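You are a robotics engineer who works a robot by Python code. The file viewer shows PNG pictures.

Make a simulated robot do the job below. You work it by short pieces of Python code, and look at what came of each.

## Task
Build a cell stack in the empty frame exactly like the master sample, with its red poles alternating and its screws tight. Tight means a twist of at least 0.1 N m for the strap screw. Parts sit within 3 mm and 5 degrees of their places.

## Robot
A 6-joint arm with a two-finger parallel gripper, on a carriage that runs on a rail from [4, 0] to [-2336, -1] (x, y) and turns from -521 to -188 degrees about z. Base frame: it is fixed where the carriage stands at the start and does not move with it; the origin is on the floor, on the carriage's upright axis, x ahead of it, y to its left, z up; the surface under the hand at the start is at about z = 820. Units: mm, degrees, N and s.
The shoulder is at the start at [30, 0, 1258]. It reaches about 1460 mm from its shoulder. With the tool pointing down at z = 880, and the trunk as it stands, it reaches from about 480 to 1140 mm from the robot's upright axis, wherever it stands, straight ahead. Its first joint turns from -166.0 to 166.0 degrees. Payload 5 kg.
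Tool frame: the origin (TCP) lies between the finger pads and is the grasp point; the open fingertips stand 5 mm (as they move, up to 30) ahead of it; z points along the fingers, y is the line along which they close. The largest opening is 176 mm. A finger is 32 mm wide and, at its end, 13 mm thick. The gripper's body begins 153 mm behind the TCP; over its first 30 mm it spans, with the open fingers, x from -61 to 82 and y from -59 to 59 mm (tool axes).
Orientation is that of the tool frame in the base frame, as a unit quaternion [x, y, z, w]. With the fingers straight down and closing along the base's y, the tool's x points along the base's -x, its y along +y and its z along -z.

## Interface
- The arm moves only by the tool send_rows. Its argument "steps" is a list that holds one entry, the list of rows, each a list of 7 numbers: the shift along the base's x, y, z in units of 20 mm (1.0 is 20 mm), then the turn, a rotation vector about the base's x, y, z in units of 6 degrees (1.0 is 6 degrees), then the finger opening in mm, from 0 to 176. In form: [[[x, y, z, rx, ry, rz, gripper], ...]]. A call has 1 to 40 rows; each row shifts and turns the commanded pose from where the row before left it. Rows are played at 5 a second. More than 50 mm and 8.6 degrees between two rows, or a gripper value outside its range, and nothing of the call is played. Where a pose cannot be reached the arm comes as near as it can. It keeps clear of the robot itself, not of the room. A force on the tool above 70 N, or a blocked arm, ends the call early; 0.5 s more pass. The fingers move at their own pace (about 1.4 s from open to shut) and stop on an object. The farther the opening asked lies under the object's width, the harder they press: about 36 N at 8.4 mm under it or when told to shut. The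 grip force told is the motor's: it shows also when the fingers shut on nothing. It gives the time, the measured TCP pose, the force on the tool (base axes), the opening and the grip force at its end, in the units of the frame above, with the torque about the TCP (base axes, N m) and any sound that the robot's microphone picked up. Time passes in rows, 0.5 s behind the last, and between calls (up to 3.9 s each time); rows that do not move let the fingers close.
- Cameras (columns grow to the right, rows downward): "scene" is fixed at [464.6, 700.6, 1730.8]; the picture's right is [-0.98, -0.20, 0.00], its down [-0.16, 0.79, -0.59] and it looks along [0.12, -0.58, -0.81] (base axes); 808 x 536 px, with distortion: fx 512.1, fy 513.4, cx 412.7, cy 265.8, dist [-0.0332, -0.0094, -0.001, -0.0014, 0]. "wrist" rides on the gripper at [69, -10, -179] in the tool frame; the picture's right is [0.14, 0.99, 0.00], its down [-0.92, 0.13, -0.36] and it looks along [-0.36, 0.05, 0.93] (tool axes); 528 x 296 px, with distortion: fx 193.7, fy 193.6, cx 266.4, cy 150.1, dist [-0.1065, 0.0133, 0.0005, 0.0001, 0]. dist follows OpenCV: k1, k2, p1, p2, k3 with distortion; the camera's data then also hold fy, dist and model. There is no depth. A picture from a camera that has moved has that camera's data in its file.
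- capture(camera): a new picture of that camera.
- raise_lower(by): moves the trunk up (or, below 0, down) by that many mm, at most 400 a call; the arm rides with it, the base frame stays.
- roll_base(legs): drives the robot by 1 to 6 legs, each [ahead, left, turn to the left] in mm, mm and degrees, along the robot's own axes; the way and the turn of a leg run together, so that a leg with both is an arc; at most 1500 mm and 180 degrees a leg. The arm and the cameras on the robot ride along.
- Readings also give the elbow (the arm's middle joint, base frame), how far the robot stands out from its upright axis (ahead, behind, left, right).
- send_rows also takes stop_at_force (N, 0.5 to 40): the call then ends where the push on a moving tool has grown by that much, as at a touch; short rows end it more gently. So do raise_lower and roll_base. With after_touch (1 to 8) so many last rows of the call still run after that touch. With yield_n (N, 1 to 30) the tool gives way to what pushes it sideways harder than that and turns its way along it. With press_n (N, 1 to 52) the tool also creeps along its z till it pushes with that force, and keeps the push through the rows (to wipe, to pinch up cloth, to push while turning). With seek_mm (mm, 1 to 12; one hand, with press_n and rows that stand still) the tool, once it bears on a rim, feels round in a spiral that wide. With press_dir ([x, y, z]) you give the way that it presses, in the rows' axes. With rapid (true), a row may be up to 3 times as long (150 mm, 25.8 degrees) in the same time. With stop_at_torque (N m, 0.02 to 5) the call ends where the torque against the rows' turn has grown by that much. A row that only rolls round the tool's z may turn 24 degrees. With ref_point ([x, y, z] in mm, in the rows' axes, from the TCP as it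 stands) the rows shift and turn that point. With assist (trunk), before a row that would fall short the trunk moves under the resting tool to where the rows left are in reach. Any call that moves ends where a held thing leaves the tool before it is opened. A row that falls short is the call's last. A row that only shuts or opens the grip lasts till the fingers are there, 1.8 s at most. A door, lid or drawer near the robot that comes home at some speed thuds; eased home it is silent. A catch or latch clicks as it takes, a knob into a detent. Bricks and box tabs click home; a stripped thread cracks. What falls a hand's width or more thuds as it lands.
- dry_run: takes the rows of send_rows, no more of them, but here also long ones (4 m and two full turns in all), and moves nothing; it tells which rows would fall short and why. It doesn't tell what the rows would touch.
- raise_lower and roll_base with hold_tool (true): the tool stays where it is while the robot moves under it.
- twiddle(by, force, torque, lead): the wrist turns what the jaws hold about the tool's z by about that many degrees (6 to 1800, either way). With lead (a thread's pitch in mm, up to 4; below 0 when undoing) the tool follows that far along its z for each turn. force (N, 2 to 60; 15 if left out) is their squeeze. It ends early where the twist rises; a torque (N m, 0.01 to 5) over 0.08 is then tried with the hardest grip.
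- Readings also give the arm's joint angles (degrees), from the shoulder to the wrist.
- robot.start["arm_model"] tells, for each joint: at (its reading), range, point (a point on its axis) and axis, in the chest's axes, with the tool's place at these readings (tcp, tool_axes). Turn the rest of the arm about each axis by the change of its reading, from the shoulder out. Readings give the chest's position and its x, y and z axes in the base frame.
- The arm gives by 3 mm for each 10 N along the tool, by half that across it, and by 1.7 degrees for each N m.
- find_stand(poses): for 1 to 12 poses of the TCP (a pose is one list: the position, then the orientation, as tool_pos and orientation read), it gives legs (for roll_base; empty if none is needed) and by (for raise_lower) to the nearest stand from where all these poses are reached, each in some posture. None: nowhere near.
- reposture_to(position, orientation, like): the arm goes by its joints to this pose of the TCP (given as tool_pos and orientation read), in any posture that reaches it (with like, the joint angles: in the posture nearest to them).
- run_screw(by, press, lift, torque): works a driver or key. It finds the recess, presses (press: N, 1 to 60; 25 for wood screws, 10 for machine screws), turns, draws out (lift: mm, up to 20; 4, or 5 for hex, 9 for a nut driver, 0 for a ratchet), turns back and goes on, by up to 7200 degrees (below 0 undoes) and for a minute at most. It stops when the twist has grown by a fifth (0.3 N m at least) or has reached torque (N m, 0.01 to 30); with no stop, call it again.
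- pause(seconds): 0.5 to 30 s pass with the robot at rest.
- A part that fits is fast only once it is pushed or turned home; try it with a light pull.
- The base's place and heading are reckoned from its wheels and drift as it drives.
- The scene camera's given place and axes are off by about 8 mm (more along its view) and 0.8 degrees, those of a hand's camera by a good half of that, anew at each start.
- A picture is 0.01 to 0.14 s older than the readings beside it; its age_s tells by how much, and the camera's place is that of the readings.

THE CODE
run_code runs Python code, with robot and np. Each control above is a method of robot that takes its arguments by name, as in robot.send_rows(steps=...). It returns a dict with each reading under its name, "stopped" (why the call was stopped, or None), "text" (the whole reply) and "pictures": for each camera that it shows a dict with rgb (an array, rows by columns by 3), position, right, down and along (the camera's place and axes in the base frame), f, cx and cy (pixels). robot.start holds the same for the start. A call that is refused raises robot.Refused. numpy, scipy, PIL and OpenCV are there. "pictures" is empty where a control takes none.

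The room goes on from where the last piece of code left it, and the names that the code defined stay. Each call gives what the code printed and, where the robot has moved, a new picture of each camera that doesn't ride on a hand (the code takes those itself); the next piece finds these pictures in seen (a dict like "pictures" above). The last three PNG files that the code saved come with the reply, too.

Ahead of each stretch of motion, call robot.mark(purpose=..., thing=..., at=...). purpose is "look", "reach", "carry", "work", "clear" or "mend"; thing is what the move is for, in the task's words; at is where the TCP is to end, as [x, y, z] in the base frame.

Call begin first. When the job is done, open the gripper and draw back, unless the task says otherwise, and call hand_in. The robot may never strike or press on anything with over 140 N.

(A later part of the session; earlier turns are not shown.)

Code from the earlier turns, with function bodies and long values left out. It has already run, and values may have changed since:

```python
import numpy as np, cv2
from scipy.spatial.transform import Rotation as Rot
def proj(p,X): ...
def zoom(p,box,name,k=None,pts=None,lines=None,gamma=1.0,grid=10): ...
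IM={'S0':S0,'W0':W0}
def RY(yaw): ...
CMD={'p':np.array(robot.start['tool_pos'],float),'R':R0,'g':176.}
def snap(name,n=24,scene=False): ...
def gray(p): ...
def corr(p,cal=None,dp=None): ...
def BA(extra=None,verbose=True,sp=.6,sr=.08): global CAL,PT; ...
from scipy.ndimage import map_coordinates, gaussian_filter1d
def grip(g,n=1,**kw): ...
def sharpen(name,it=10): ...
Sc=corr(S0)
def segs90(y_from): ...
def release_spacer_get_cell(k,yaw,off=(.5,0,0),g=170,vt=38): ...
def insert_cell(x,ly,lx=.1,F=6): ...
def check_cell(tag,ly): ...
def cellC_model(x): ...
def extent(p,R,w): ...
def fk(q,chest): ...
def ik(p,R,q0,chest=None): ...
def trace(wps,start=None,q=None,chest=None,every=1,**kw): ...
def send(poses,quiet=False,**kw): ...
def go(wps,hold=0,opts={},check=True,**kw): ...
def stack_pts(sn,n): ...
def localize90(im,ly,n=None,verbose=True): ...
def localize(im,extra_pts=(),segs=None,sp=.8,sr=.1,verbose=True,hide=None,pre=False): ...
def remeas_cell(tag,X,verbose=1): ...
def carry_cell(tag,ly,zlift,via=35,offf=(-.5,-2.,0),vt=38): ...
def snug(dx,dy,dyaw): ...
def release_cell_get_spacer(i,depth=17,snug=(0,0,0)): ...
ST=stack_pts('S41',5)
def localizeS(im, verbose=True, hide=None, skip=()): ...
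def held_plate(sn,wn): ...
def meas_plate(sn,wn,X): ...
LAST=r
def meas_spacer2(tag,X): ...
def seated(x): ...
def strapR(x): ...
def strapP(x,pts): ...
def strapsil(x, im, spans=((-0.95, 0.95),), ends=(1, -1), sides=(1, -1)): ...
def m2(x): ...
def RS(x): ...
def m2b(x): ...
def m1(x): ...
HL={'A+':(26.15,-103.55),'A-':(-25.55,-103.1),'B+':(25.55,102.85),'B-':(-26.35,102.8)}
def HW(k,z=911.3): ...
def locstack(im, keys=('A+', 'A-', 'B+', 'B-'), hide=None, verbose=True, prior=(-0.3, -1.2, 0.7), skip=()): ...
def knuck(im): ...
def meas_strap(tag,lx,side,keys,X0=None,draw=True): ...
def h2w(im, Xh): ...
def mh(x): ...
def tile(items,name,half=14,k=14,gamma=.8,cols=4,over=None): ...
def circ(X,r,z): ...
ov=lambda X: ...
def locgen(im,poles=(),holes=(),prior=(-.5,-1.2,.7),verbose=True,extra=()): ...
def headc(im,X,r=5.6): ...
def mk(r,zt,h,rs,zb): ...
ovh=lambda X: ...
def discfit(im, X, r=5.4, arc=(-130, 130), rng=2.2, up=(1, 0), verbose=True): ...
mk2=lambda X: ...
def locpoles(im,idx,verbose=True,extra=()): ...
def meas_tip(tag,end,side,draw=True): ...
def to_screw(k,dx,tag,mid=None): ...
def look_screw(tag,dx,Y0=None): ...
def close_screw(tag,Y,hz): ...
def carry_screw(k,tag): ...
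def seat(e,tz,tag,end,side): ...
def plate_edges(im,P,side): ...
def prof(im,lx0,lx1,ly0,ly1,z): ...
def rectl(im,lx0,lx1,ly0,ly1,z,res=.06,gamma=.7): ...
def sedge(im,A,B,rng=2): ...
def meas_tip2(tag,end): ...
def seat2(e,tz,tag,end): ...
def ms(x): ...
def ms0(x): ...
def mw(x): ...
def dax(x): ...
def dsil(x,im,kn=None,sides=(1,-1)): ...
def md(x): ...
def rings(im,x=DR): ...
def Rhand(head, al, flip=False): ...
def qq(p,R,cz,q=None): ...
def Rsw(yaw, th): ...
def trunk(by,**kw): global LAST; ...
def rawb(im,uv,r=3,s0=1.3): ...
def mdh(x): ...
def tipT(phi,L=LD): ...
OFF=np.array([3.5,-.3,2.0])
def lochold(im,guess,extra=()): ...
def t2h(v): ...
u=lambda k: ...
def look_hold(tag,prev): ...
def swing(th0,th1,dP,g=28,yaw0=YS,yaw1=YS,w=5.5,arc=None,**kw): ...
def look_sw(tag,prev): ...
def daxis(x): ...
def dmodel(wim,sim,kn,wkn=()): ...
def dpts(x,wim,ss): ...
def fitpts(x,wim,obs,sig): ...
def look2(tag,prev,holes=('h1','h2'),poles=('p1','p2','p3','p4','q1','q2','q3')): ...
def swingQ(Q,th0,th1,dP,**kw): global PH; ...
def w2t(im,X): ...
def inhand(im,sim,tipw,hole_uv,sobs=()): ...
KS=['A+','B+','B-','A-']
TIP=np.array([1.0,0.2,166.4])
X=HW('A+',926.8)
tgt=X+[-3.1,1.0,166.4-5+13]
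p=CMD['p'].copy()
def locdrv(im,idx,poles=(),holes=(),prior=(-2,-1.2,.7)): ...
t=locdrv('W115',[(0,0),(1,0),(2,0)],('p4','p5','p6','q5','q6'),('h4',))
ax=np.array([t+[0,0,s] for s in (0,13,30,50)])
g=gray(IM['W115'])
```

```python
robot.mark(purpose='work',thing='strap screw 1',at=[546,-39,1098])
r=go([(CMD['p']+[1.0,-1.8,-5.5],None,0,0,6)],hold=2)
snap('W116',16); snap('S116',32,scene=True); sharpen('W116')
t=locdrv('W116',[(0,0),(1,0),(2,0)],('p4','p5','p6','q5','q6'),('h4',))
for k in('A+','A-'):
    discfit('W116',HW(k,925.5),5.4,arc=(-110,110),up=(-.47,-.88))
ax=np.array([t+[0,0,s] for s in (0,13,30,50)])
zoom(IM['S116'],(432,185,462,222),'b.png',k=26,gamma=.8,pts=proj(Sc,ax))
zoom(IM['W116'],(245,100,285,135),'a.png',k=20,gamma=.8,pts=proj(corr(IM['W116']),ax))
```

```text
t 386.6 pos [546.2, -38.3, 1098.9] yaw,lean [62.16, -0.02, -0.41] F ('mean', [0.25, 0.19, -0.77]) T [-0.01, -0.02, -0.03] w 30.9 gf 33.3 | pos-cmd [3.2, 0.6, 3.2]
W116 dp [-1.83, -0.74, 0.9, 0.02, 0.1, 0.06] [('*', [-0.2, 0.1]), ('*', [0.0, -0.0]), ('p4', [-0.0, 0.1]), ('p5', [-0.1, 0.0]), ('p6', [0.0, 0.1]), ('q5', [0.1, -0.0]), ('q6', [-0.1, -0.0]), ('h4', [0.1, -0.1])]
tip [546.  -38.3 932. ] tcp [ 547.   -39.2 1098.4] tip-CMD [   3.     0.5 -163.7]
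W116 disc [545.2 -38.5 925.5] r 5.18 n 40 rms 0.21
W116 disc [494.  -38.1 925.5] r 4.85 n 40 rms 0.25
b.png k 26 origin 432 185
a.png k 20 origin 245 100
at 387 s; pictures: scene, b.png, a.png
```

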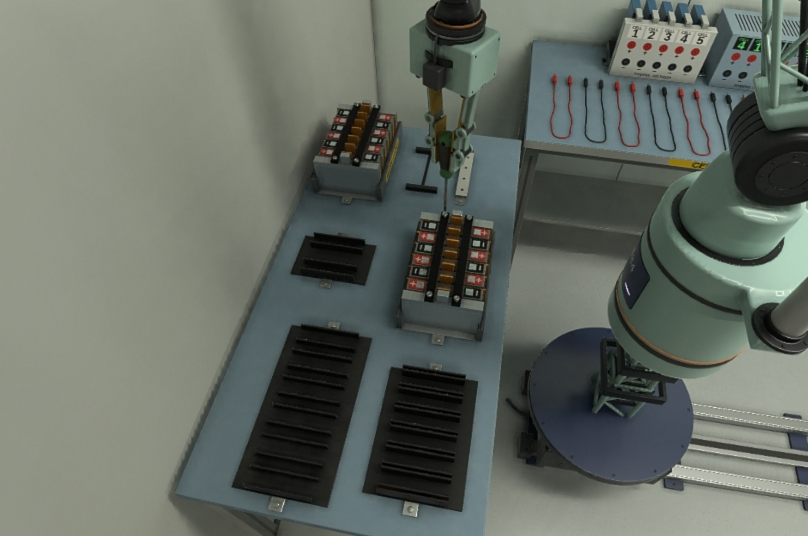

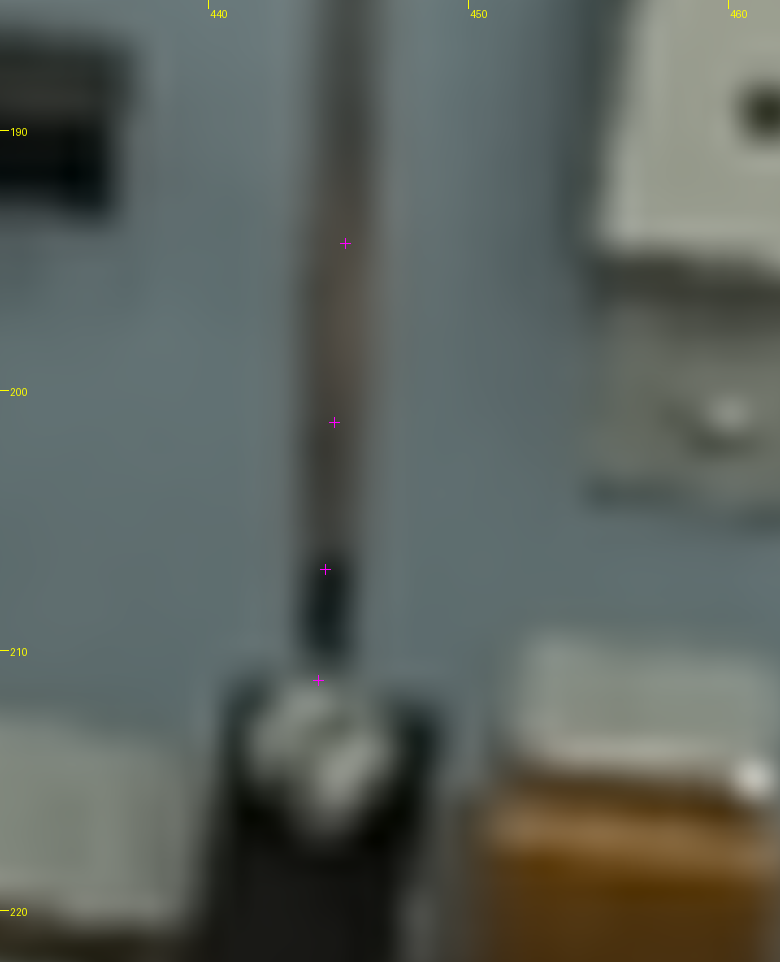

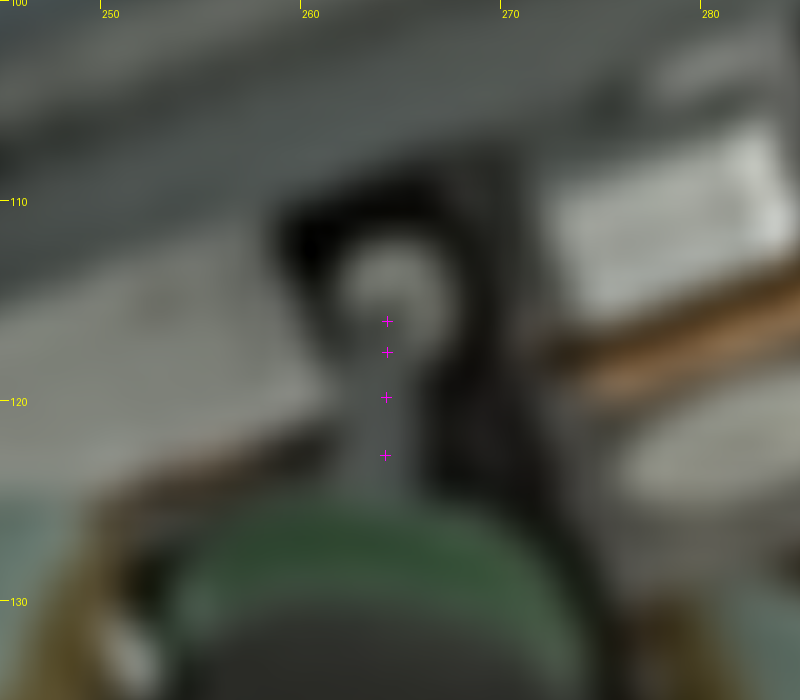

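```python
robot.mark(purpose='work',thing='strap screw 1',at=[546,-38,1088])
PRE={'p':CMD['p'].copy(),'R':CMD['R'],'pos':np.array(LAST['tool_pos'])}
r=robot.run_screw(by=3000,press=10,lift=4,torque=0.2); LAST=r
print(r['text']); print(r['stopped']); print([k for k in r])
snap('W117',16); snap('S117',32,scene=True); sharpen('W117')
zoom(IM['S117'],(425,170,480,230),'b.png',k=16,gamma=.8)
zoom(IM['W117'],(200,70,330,200),'a.png',k=7,gamma=.8)
```

```text
clock: 444.0
tool_pos: [544.5, -38.9, 1095.7]
orientation: [0.93, 0.366, -0.006, -0.002]
force: [0.2, 0.6, -0.4]
torque: [0.02, -0.02, 0.02]
width: 30.9
gripper_force: 33.1
joint angles: [4.3, 19.8, 0.0, 132.5, -0.1, 28.5, 132.9]
elbow: [292.9, -22.1, 1821.6]
trunk travel left (down, up): [-194.0, 156.0]
robot x, y, heading: [2.9, -1.7, 0.1]
stands out: [617.0, 2566.0, 343.0, 247.0]
chest position: [0.9, -0.3, 1226.7]
chest axes: [[1.0, 0.0, 0.0001], [0.0, 1.0, 0.0], [-0.0001, 0.0, 1.0]]
turned: 473.0
None
['stopped', 'text', 'clock', 'tool_pos', 'orientation', 'force', 'torque', 'width', 'gripper_force', 'joint angles', 'elbow', 'trunk travel left (down, up)', 'robot x, y, heading', 'stands out', 'chest position', 'chest axes', 'turned', 'pictures']
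b.png k 16 origin 425 170
a.png k 7 origin 200 70
at 444 s; pictures: scene, b.png, a.png
```

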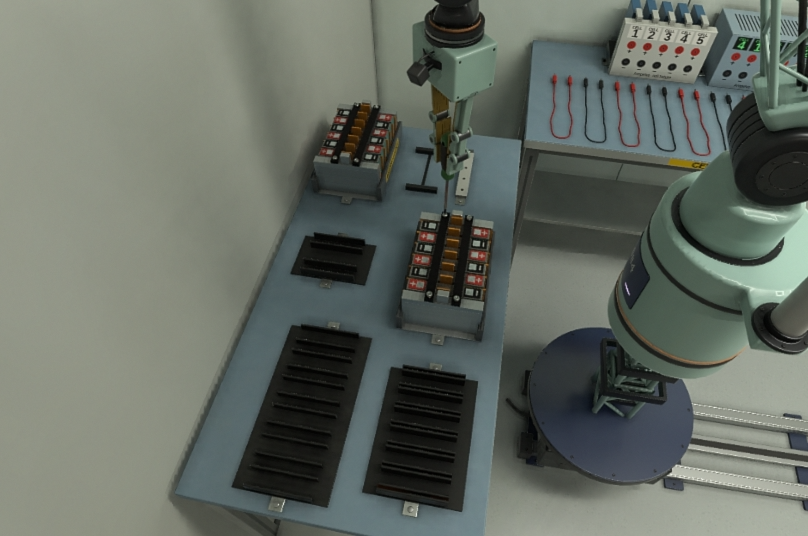

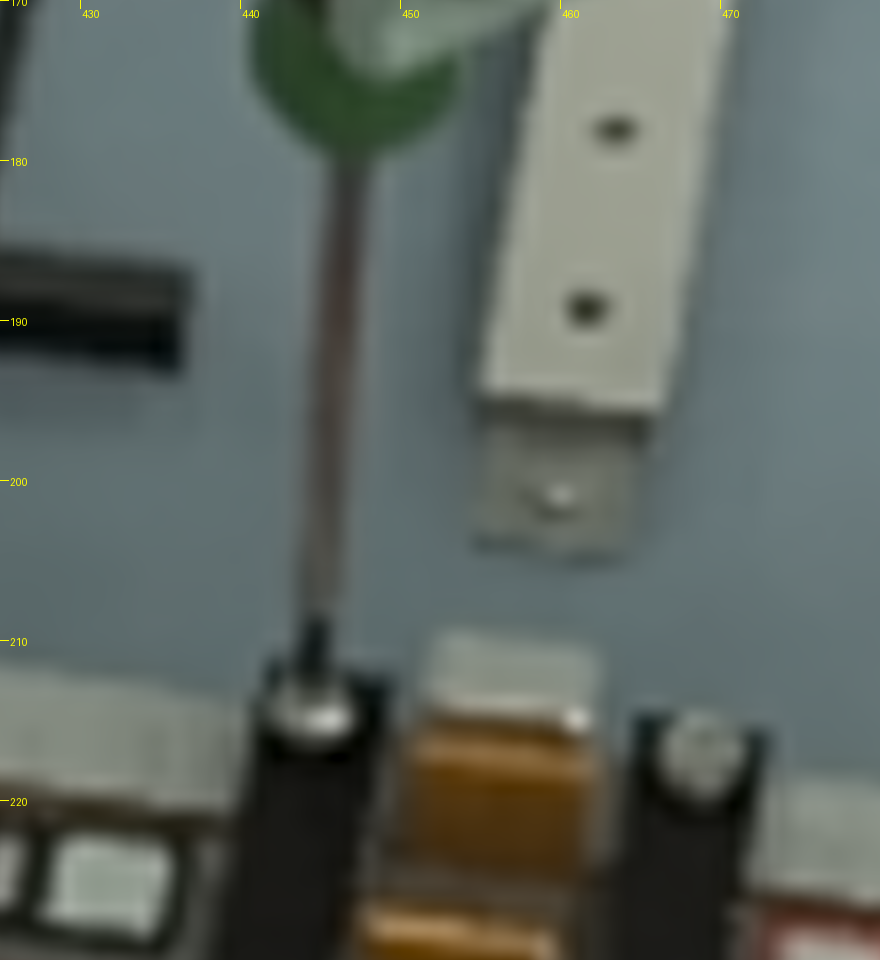

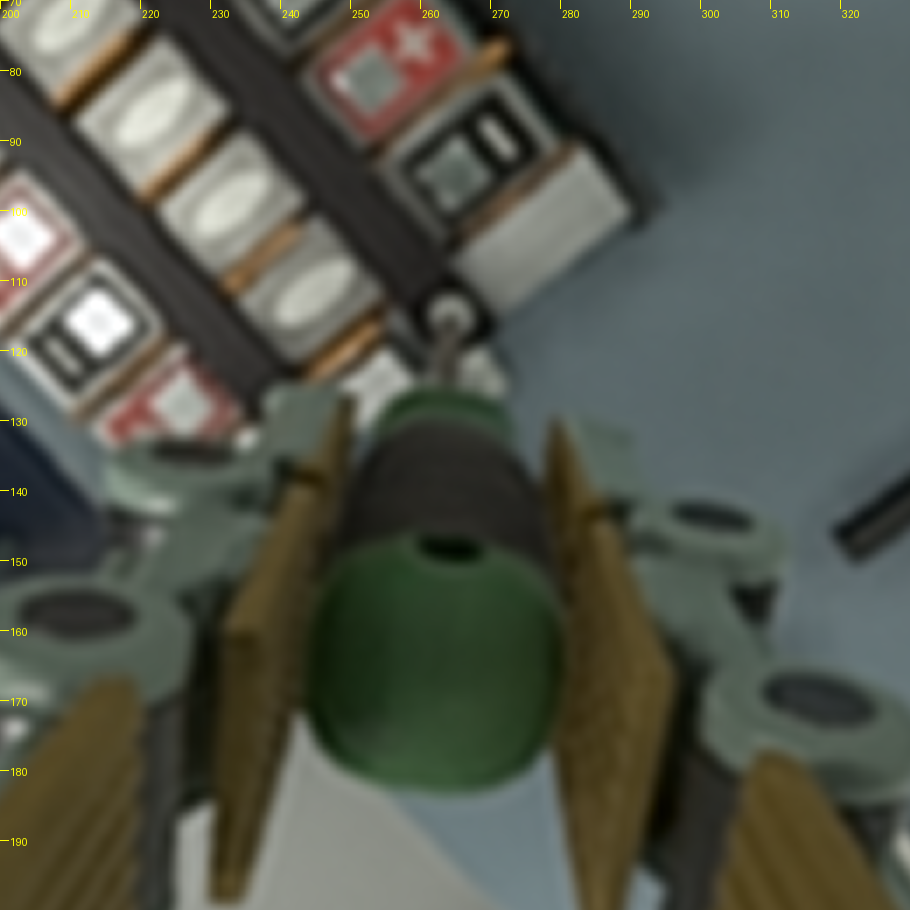

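```python
robot.mark(purpose='work',thing='strap screw 1',at=[545,-39,1087])
def rs(tag,**kw):
    global LAST
    a=dict(by=3000,press=10,lift=4,torque=0.2); a.update(kw)
    t0=LAST['clock']; r=robot.run_screw(**a); LAST=r
    print('\n'.join(l for l in r['text'].split('\n') if not l.startswith(('elbow','trunk','robot x','stands','chest'))));print('stopped:',r['stopped'],'| took',round(r['clock']-t0,1))
    snap('W'+tag,16); snap('S'+tag,32,scene=True); sharpen('W'+tag); return r
r=rs('118')
zoom(IM['S118'],(425,170,480,230),'b.png',k=16,gamma=.8)
zoom(IM['W118'],(200,70,330,200),'a.png',k=7,gamma=.8)
```

```text
clock: 496.4
tool_pos: [543.8, -39.9, 1091.0]
orientation: [0.858, 0.513, -0.006, 0.002]
force: [0.6, -0.1, -1.4]
torque: [-0.02, 0.0, -0.02]
width: 30.9
gripper_force: 33.2
joint angles: [4.0, 20.1, 0.0, 133.0, -1.3, 27.4, 115.5]
turned: 912.0
stopped: None | took 52.4
b.png k 16 origin 425 170
a.png k 7 origin 200 70
at 496 s; pictures: scene, b.png, a.png
```

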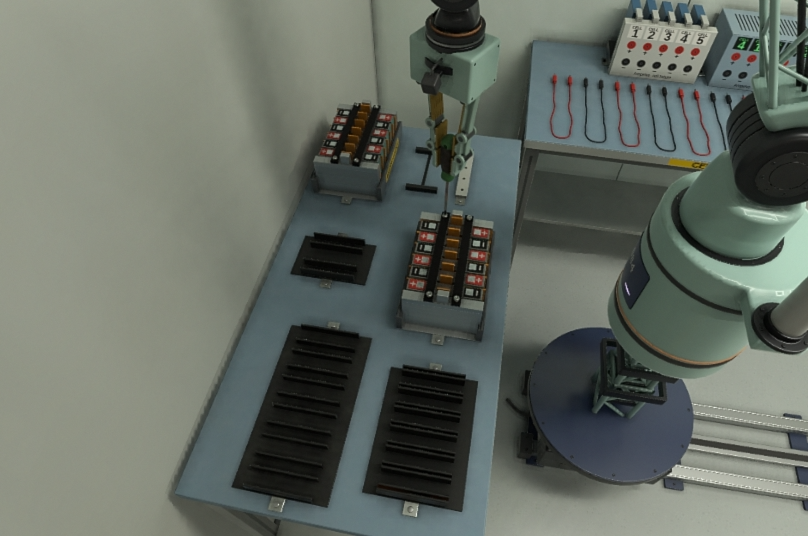

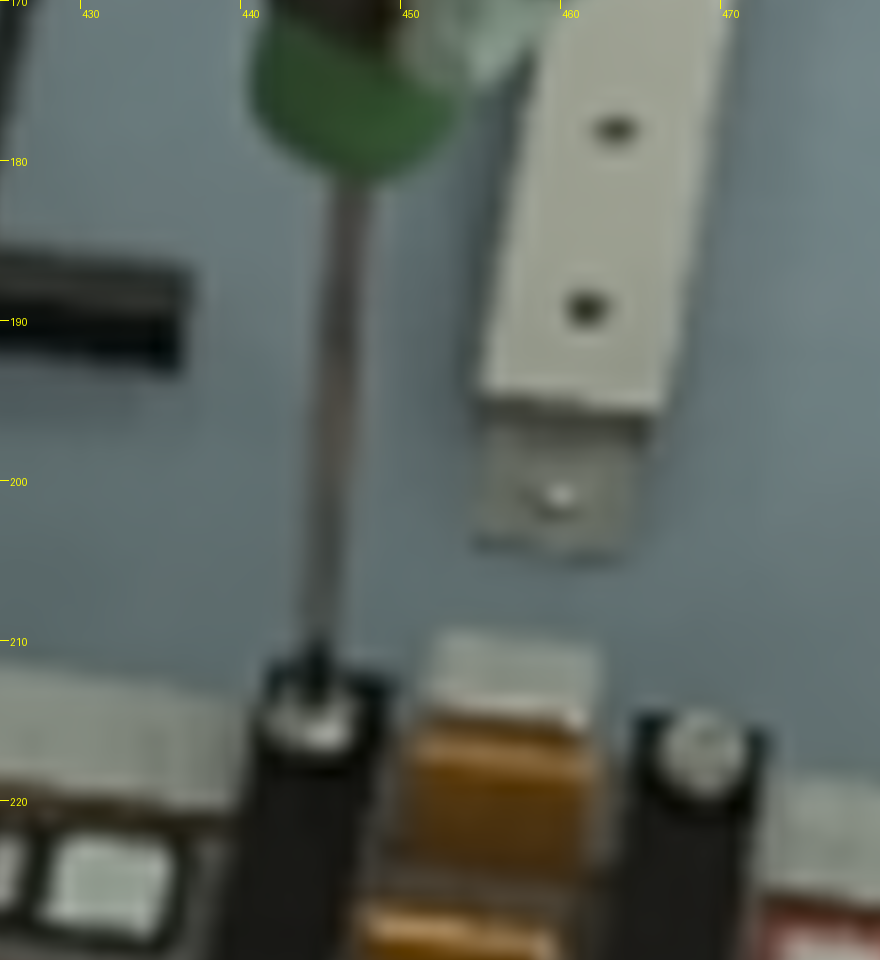

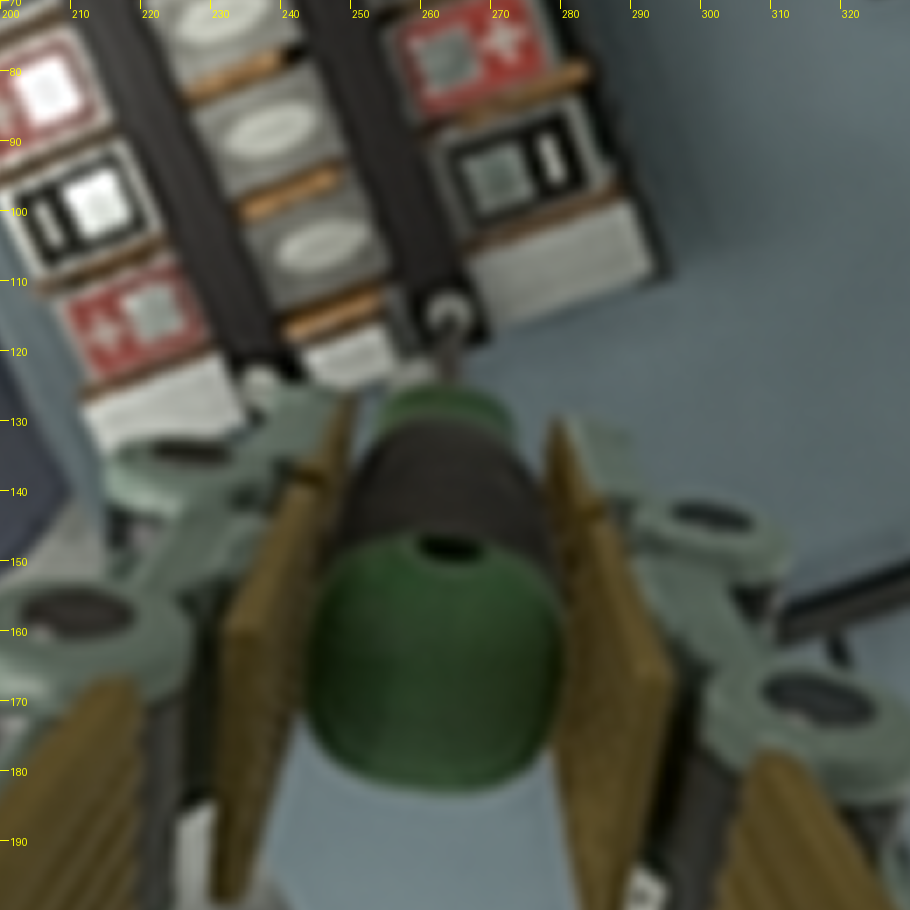

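```python
X=HW('A+',921.5)
tile([(s,X) for s in('S114','S116','S117','S118')],'a.png',half=7,k=24,gamma=.8,over=lambda X:[circ(X,5.5,919),circ(X,5.5,922.3)])
t=locdrv('W118',[(0,0),(1,0),(2,0),(3,0),(0,1),(1,1),(2,1),(3,1)])
t=locdrv('W117',[(0,0),(1,0),(2,0),(3,0),(0,1),(1,1),(2,1),(3,1)])
print(proj(Sc,[HW('A+',z) for z in(919,922,926)]))
```

```text
W118 dp [-0.3, -0.88, 0.19, -0.01, 0.19, -0.01] [('*', [0.2, 0.1]), ('*', [-0.0, 0.1]), ('*', [-0.0, 0.1]), ('*', [-0.1, -0.0]), ('*', [-0.2, -0.1]), ('*', [0.1, -0.0]), ('*', [0.1, 0.0]), ('*', [0.1, -0.0])]
tip [544.5 -40.3 922.5] tcp [ 544.9  -39.1 1088.9] tip-CMD [   1.5   -1.5 -173.2]
W117 dp [-0.58, -1.19, 0.68, -0.0, 0.27, 0.01] [('*', [0.2, 0.1]), ('*', [-0.0, 0.0]), ('*', [0.1, 0.1]), ('*', [-0.1, -0.1]), ('*', [-0.0, -0.1]), ('*', [-0.1, 0.1]), ('*', [0.1, -0.1])]
tip [544.9 -38.8 928.1] tcp [ 545.7  -38.8 1094.5] tip-CMD [   1.9    0.1 -167.6]
[[444.4 215.5]
 [444.5 214.5]
 [444.6 213.2]]
at 496 s; pictures: a.png
```

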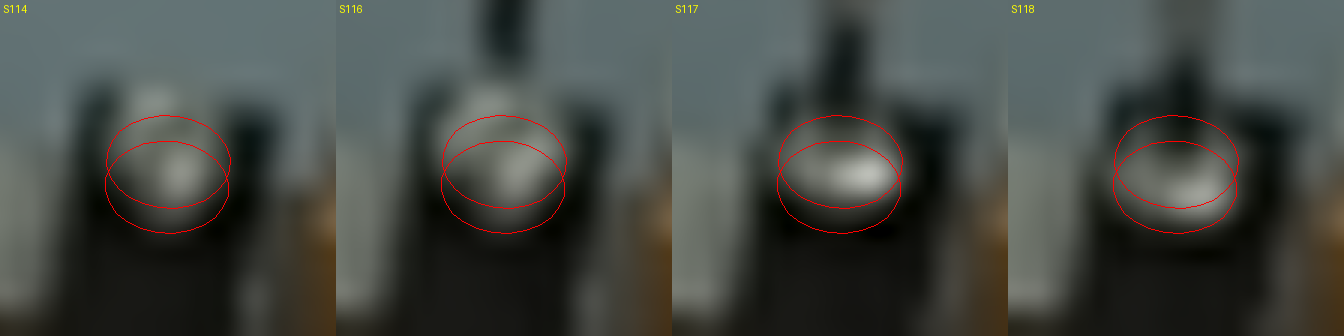

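```python
robot.mark(purpose='work',thing='strap screw 1',at=[544,-39,1086])
r=rs('119')
zoom(IM['S119'],(425,170,480,230),'b.png',k=16,gamma=.8)
zoom(IM['W119'],(200,70,330,200),'a.png',k=7,gamma=.8)
```

```text
clock: 502.7
tool_pos: [545.4, -38.8, 1086.0]
orientation: [-0.398, 0.917, 0.005, 0.008]
force: [-0.5, 0.9, -0.1]
torque: [-0.03, 0.23, -0.01]
width: 30.9
gripper_force: 33.0
joint angles: [4.9, 20.1, 0.0, 133.6, 2.1, 25.8, -53.8]
turned: 7.0
stopped: the twist has grown
stopped: the twist has grown | took 6.3
b.png k 16 origin 425 170
a.png k 7 origin 200 70
at 503 s; pictures: scene, b.png, a.png
```

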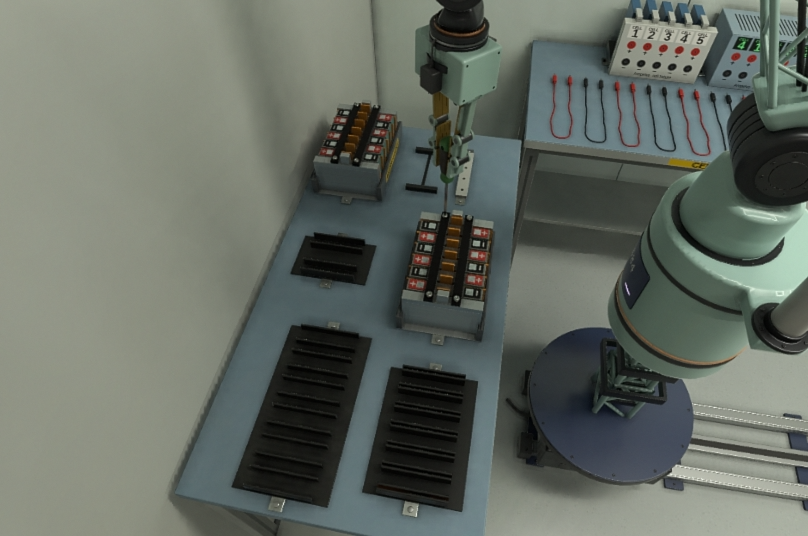

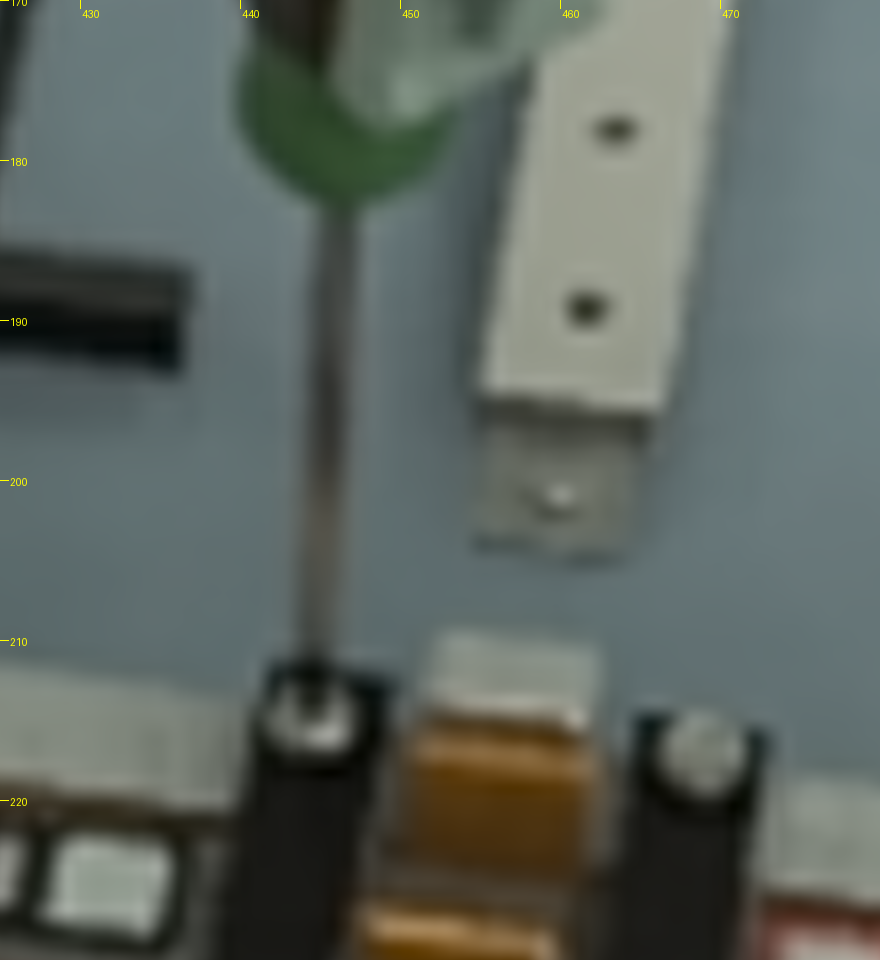

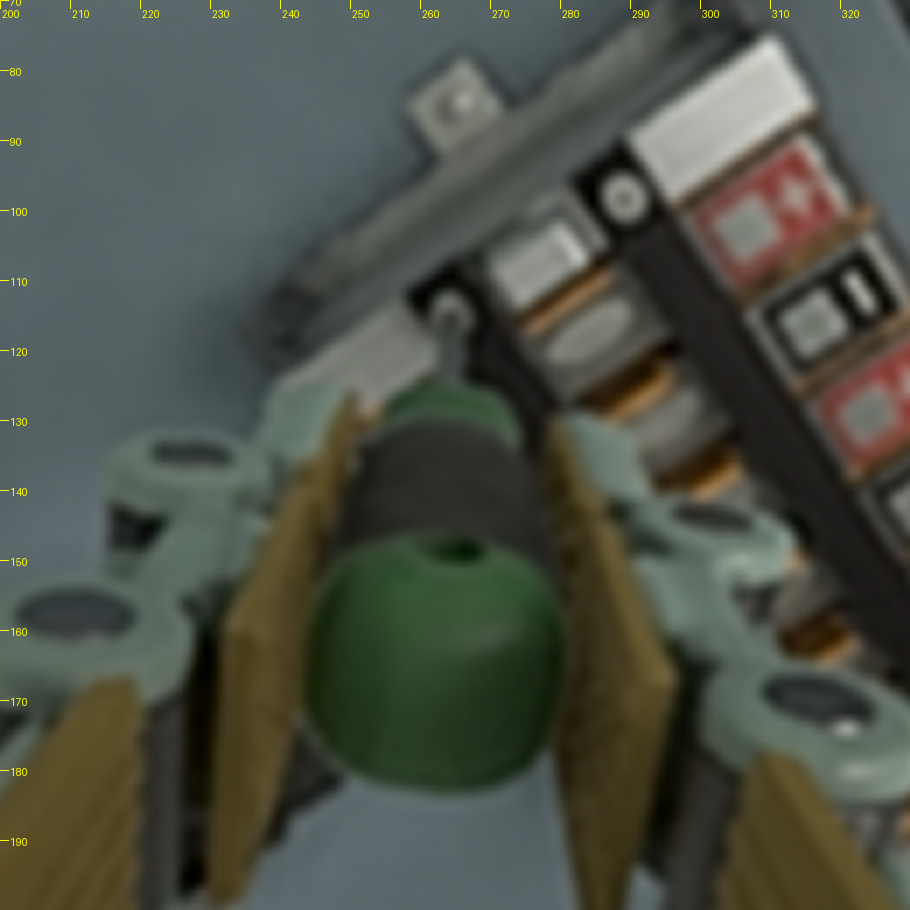

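```python
robot.mark(purpose='work',thing='strap screw 1',at=[545,-39,1086])
def twistcheck(press=3.4,n=30,step=1.0,tq=0.15):
    global LAST
    R=Rot.from_quat(LAST['orientation']); z=R.apply([0,0,1]); q0=LAST['joint angles'][6]
    rows=[[*(z*press/2/20),0,0,0,0]]*2+[[0,0,0,*(z*step/6),0]]*n
    r=robot.send_rows(steps=[[[float(x) for x in w] for w in rows]],stop_at_torque=tq); LAST=r
    print(r['stopped'],'| pos',r['tool_pos'],'F',r['force'],'T',r['torque'],'twist',round(float(np.array(r['torque'])@z),3),'turned',round(r['joint angles'][6]-q0,1)); return r
r=twistcheck(); print(r['text'])
```

```text
stopped in row 15: the torque grew by the amount asked; the commanded pose is now the measured one | pos [545.7, -38.9, 1085.8] F [0.7, 0.8, 0.4] T [0.21, 0.0, 0.1] twist -0.098 turned 11.6
clock: 506.2
tool_pos: [545.7, -38.9, 1085.8]
orientation: [-0.303, 0.953, 0.004, 0.009]
force: [0.7, 0.8, 0.4]
torque: [0.21, 0.0, 0.1]
width: 30.9
gripper_force: 33.7
joint angles: [4.9, 20.1, 0.0, 133.8, 2.2, 25.5, -42.2]
elbow: [295.3, -21.9, 1822.8]
joints allow a turn about the tool's z of: [210.0, -130.0]
trunk travel left (down, up): [-194.0, 156.0]
robot x, y, heading: [2.9, -1.7, 0.1]
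stands out: [610.0, 2566.0, 343.0, 247.0]
chest position: [1.2, -0.3, 1226.6]
chest axes: [[1.0, 0.0, -0.0001], [0.0, 1.0, 0.0], [0.0001, 0.0, 1.0]]
stopped in row 15: the torque grew by the amount asked; the commanded pose is now the measured one
at 506 s; pictures: scene
```

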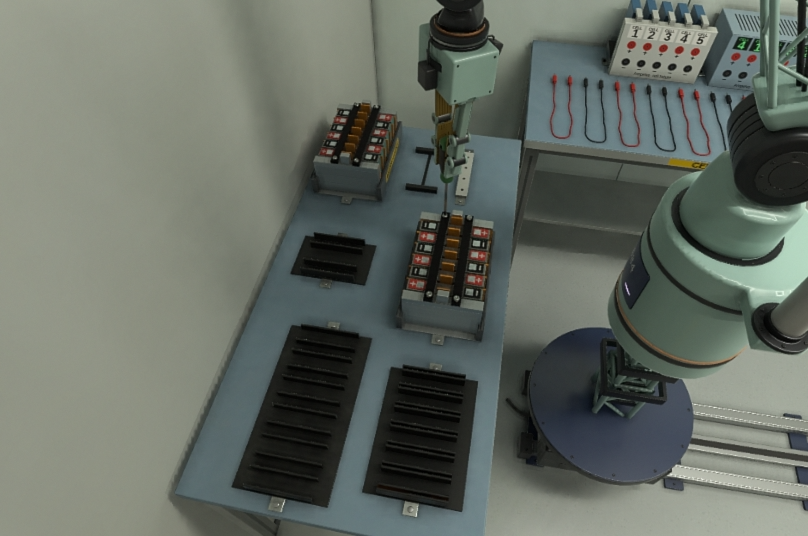

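```python
print(OFF)
def resync():
    CMD['p']=np.array(LAST['tool_pos'],float)-OFF; CMD['R']=Rot.from_quat(LAST['orientation']); CMD['g']=0
def yawof(R): x=R.apply([-1,0,0]); return float(np.degrees(np.arctan2(x[1],x[0])))
resync(); yw=yawof(CMD['R']); print(yw)
X=HW('B+',926.8)
def tcp_for(Xtip,yaw): return np.array(Xtip)-RY(yaw).apply(TIP)+[-.8,.3,.6]
tgt=tcp_for(X+[0,0,10],yw)-OFF
robot.mark(purpose='carry',thing='screwdriver to strap screw 2',at=(tgt+OFF).round(1).tolist())
p=CMD['p'].copy()
r=go([(p+[0,0,14],None,0,4,10),(p+[0,12,34],yw,0,20,24),([tgt[0],tgt[1]-25,tgt[2]+14],None,0,25,36),(tgt,None,0,0,14)],hold=3)
snap('W120',16); snap('S120',32,scene=True); sharpen('W120')
zoom(IM['W120'],(130,0,400,230),'c.png',k=5,grid=20,gamma=.8)
zoom(IM['S120'],(400,195,490,310),'b.png',k=9,gamma=.8)
```

```text
[ 3.5 -0.3  2. ]
35.27421395024934
t 509.3 pos [542.7, 171.2, 1105.2] yaw,lean [34.91, 0.0, 0.0] F ('mean', [-0.09, 0.13, -0.75]) T [0.03, 0.02, 0.03] w 30.9 gf 33.5 | pos-cmd [2.7, 1.9, 3.4]
c.png k 5 origin 130 0
b.png k 9 origin 400 195
at 509 s; pictures: scene, c.png, b.png
```

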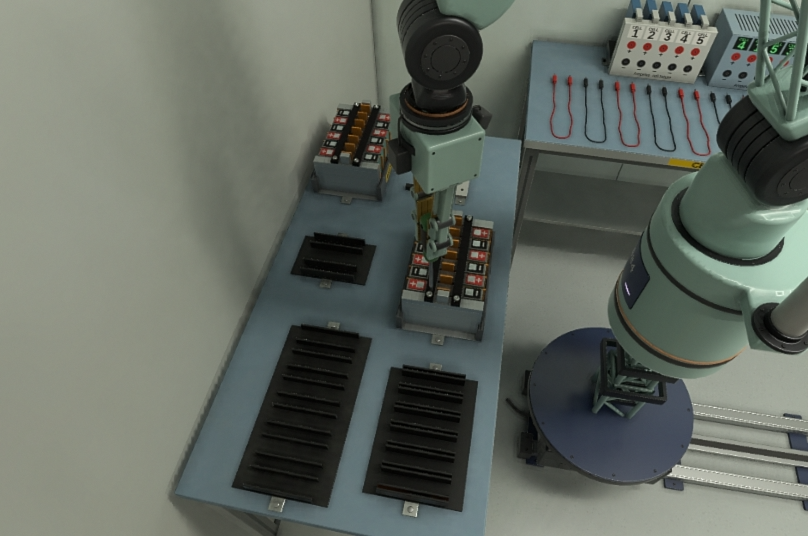

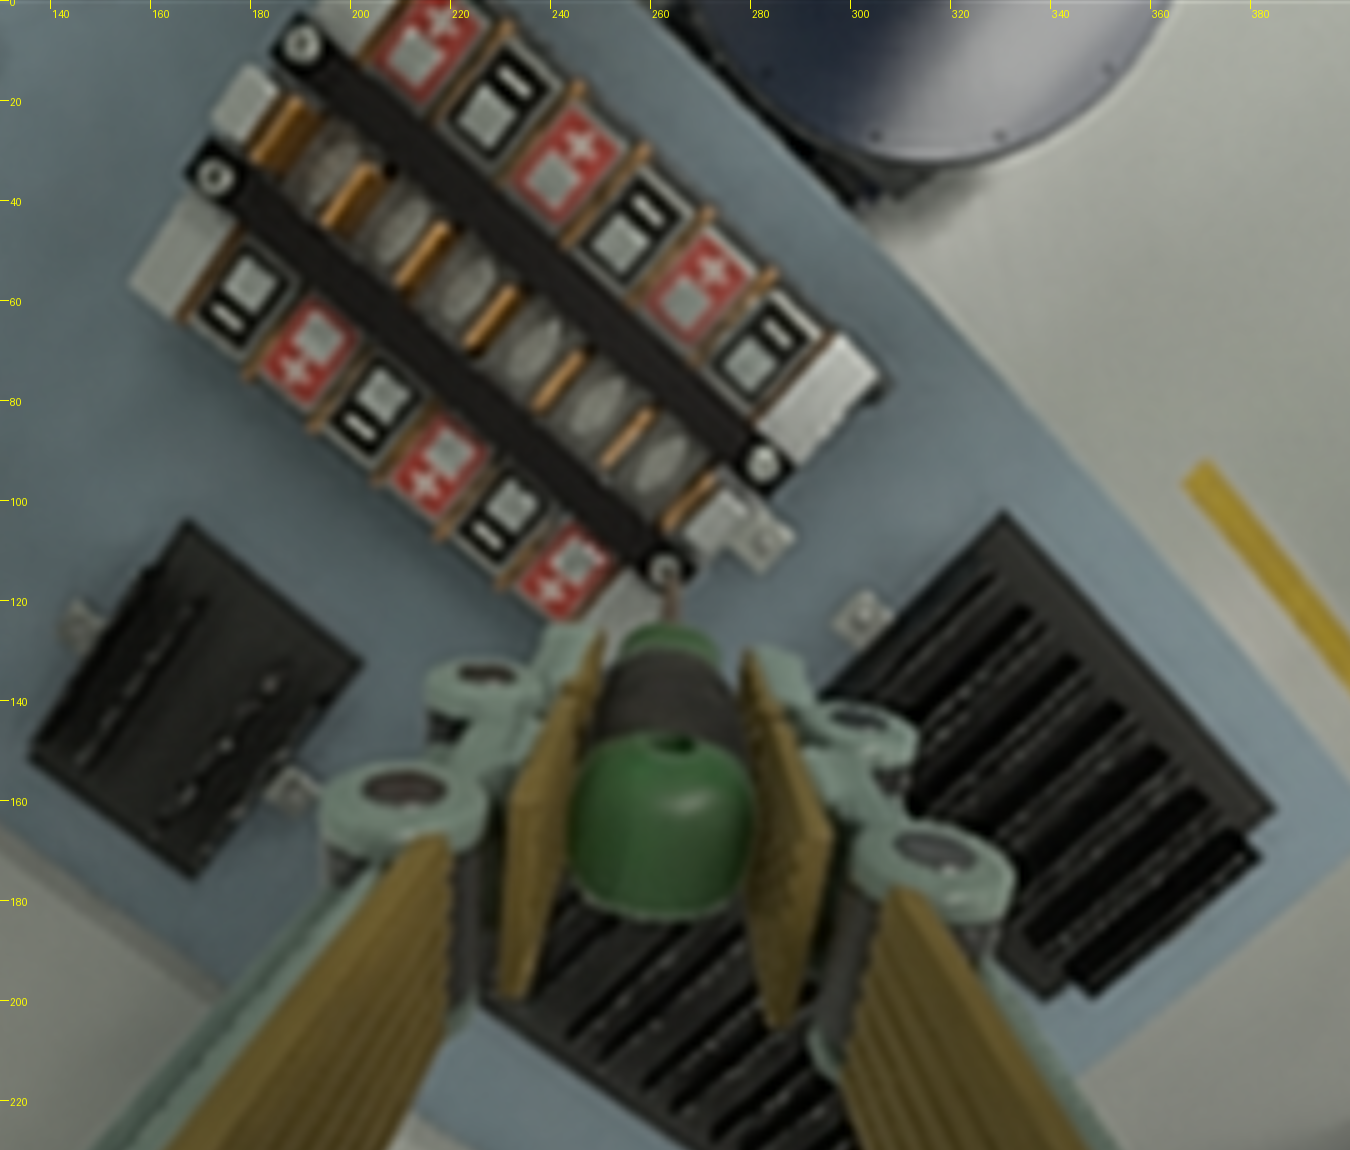

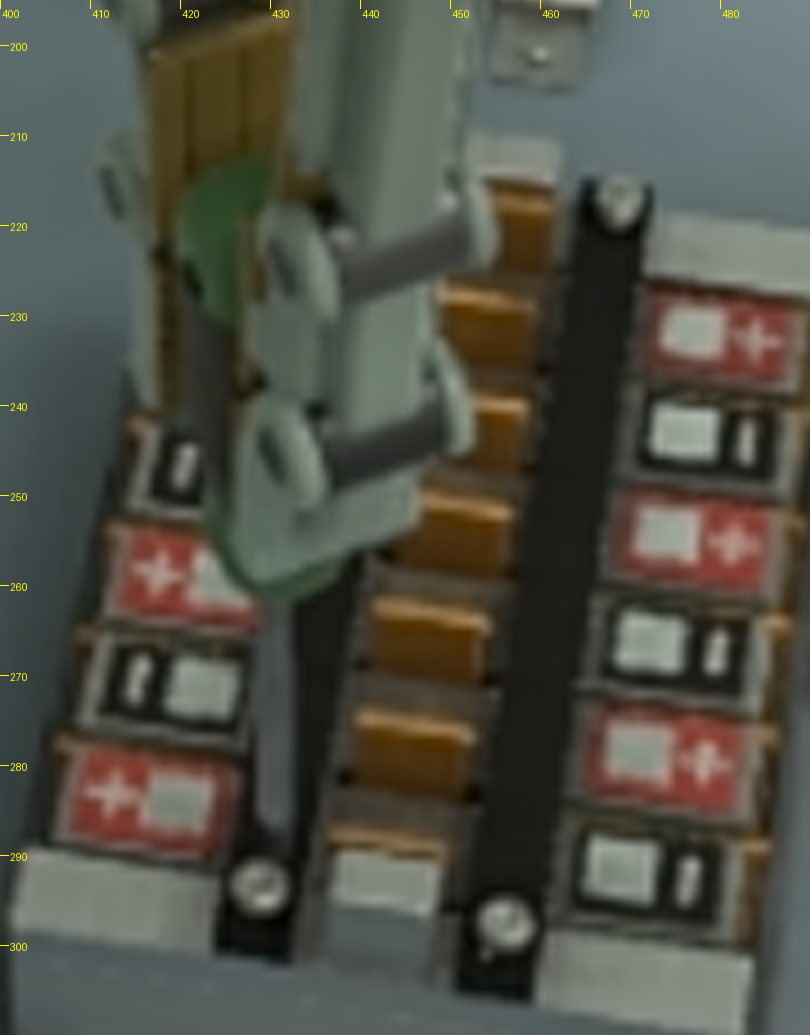

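```python
ALLP=[(i,j) for i in range(5) for j in (0,1)]
t=locdrv('W120',ALLP,prior=(-1,-1,.6))
u=-np.array([np.cos(np.radians(35)),np.sin(np.radians(35))])
for k in('B+','B-'):
    print(k,HW(k,925.5)); discfit('W120',HW(k,925.5),5.4,arc=(-120,120),up=u)
    discfit('S114',HW(k,925.3),5.5,arc=(-180,180))
ax=np.array([t+[0,0,s] for s in (0,13,30,50)])
zoom(IM['S120'],(415,265,445,302),'b.png',k=26,gamma=.7,pts=proj(Sc,ax))
zoom(IM['W120'],(245,100,285,135),'a.png',k=20,gamma=.8,pts=proj(corr(IM['W120']),ax))
```

```text
W120 dp [-1.49, -1.94, 1.26, 0.11, -0.06, -0.03] [('*', [-0.2, -0.2]), ('*', [-0.0, 0.1]), ('*', [0.2, -0.0]), ('*', [-0.3, 0.1]), ('*', [0.2, -0.1]), ('*', [-0.1, 0.2]), ('*', [0.1, -0.2]), ('*', [-0.1, -0.0]), ('*', [0.1, 0.2])]
tip [542.7 170.  937.2] tcp [ 543.5  170.4 1103.6] tip-CMD [   2.8    0.7 -164.6]
B+ [543.4 168.3 925.5]
W120 disc [543.4 167.2 925.5] r 5.33 n 40 rms 0.12
S114 disc [543.3 167.4 925.3] r 5.57 n 40 rms 0.23
B- [491.5 168.  925.5]
W120 disc [491.7 167.3 925.5] r 5.2 n 40 rms 0.36
S114 disc [491.3 167.3 925.3] r 5.36 n 40 rms 0.28
b.png k 26 origin 415 265
a.png k 20 origin 245 100
at 509 s; pictures: b.png, a.png
```

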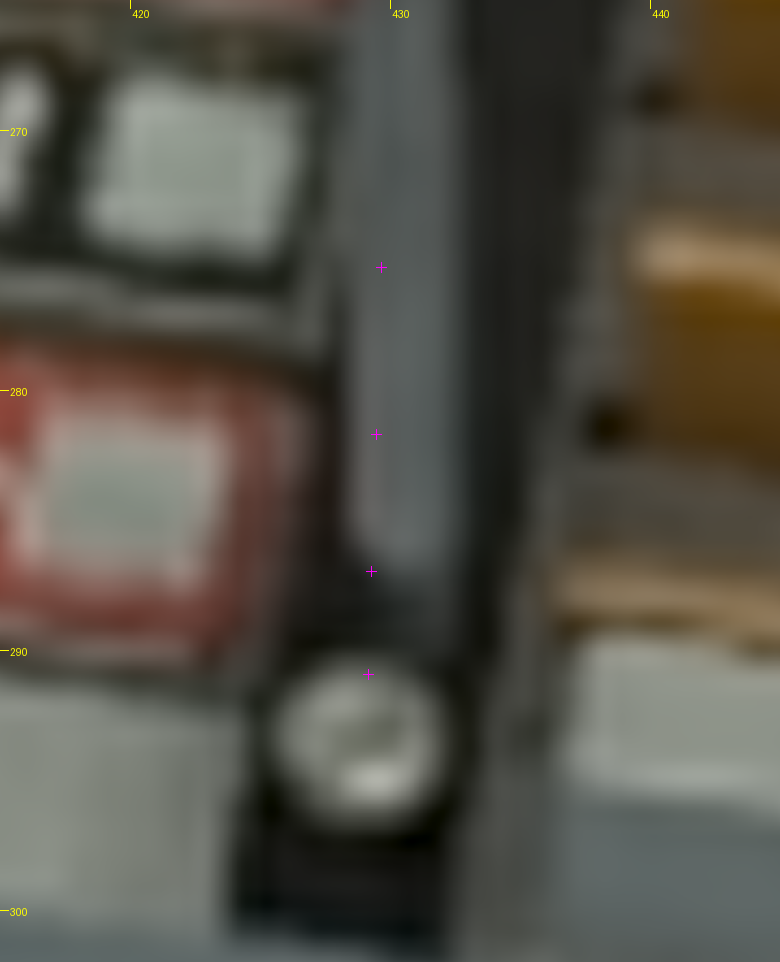

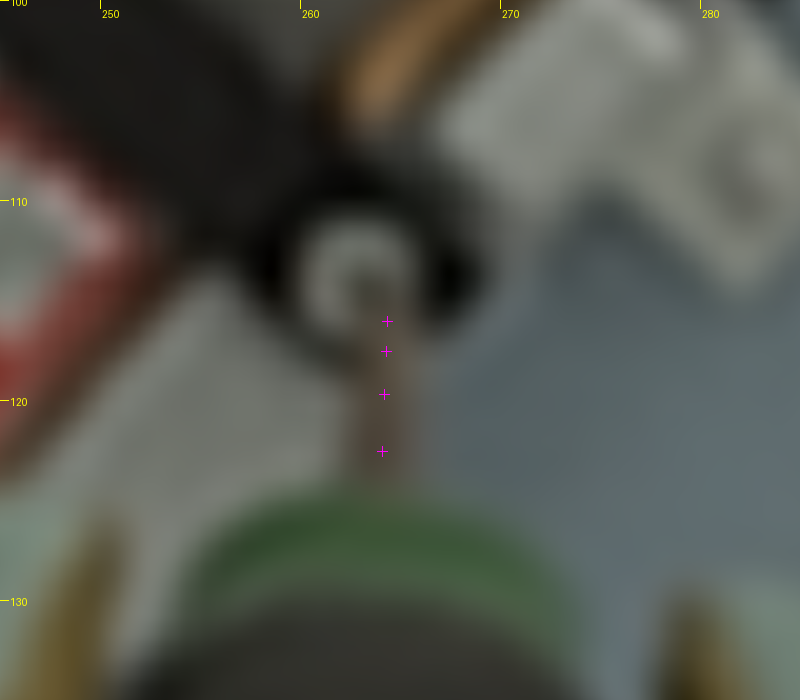

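```python
def green(im):
    a=IM[im]['rgbf']; return a[...,1]-(a[...,0]+a[...,2])/2
def collar(im):
    g=green(im); out=[]
    for u in (258,260,262,264,266,268):
        vs=np.arange(121,128.01,.1); pr=map_coordinates(g,[vs,np.full_like(vs,u)],order=3); gr=gaussian_filter1d(pr,5,order=1,mode='nearest'); out.append(vs[np.argmax(gr)])
    vs=np.arange(179,188,.1); pr=map_coordinates(g,[vs,np.full_like(vs,262)],order=3); e=vs[np.argmin(gaussian_filter1d(pr,5,order=1,mode='nearest'))]
    print(im,np.round(out,1),round(np.mean(out),2),'end',round(e,2))
for im in ('W113','W115','W116','W117','W118','W119','W120'): collar(im)
d=IM['S120']['rgbf'].mean(2)-IM['S114']['rgbf'].mean(2)
np.set_printoptions(linewidth=200)
for v in range(276,294,1): print(v,np.round(d[v,426:436]).astype(int))
```

```text
W113 [125.7 124.9 124.9 125.2 125.5 125.8] 125.33 end 183.7
W115 [125.9 125.2 125.  125.2 125.7 126.1] 125.52 end 183.8
W116 [125.5 125.  124.9 125.2 125.6 126. ] 125.37 end 183.7
W117 [125.2 124.6 124.7 124.9 125.3 125.7] 125.07 end 183.8
W118 [125.1 124.6 124.6 125.  125.2 125.8] 125.05 end 183.7
W119 [125.  124.7 124.9 124.7 125.2 125.6] 125.02 end 183.6
W120 [124.9 124.4 124.4 124.7 124.9 125.5] 124.8 end 183.5
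276 [ 6 16  6 38 43 45 37  9 -1  1]
277 [  9  15 -15  35  44  47  36   9  -1   1]
278 [ 7  4 -1 43 47 47 36  9 -1  1]
279 [ 2  1  4 43 47 47 35  8 -1  0]
280 [ 5 -1  3 43 46 45 34  8 -1  0]
281 [ 9 -6 -2 43 45 44 33  8 -1  1]
282 [ 6 -6  1 45 45 45 33  6 -2 -1]
283 [ 5 -1  4 46 45 46 35  7 -3  1]
284 [-3 -6  4 47 47 48 36  7 -3  1]
285 [ 0 -3  4 46 51 51 36  7 -2  1]
286 [-11  -9  -2  26  48  49  31   3  -2   7]
287 [-4 -1 -3  3 23 29 20 -1 -2  6]
288 [-7 -1 -1 -1  6 13 16 -1  0  7]
289 [-5  0  0  1  7 13 13 -1 -6 -8]
290 [-14  -2  -2  -1   5  12   8  -2  -2  -6]
291 [-1 -2 -6 -8 -4 -1  0  0  7 -2]
292 [-1 -7 -6 -7 -7 -6 -3  0  8  0]
293 [ 5 -4 -2 -3 -7 -7 -4  1  4  0]
at 509 s; pictures: none, as the robot has not moved
```

```python
TIP=np.array([3.4,0.2,166.4])
robot.mark(purpose='work',thing='strap screw 2',at=[546,169,1099])
r=go([(CMD['p']+[2.5,-1.4,-5.3],None,0,0,6)],hold=2)
snap('W121',16); snap('S121',32,scene=True); sharpen('W121')
t=locdrv('W121',ALLP,prior=(-1.5,-1.5,1))
discfit('W121',HW('B+',925.5),5.4,arc=(-110,110),up=u)
ax=np.array([t+[0,0,s] for s in (0,13,30,50)])
zoom(IM['S121'],(415,265,445,302),'b.png',k=26,gamma=.7,pts=proj(Sc,ax))
zoom(IM['W121'],(245,100,285,135),'a.png',k=20,gamma=.8,pts=proj(corr(IM['W121']),ax))
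```

```text
t 510.4 pos [546.7, 168.9, 1098.4] yaw,lean [34.91, -0.11, -0.03] F ('mean', [0.15, -0.44, -0.49]) T [-0.03, 0.04, 0.0] w 30.9 gf 33.2 | pos-cmd [4.2, 1.0, 1.9]
W121 dp [-1.71, -1.21, 1.62, -0.06, -0.09, 0.04] [('*', [-0.4, -0.2]), ('*', [0.1, 0.0]), ('*', [0.0, -0.1]), ('*', [-0.2, 0.0]), ('*', [0.2, 0.0]), ('*', [0.0, 0.0]), ('*', [0.2, -0.1]), ('*', [-0.4, 0.2]), ('*', [0.2, 0.2])]
tip [543.8 166.4 931.3] tcp [ 546.1  168.  1097.7] tip-CMD [   1.3   -1.6 -165.2]
W121 disc [544.  167.  925.5] r 5.43 n 40 rms 0.16
b.png k 26 origin 415 265
a.png k 20 origin 245 100
at 510 s; pictures: scene, b.png, a.png
```

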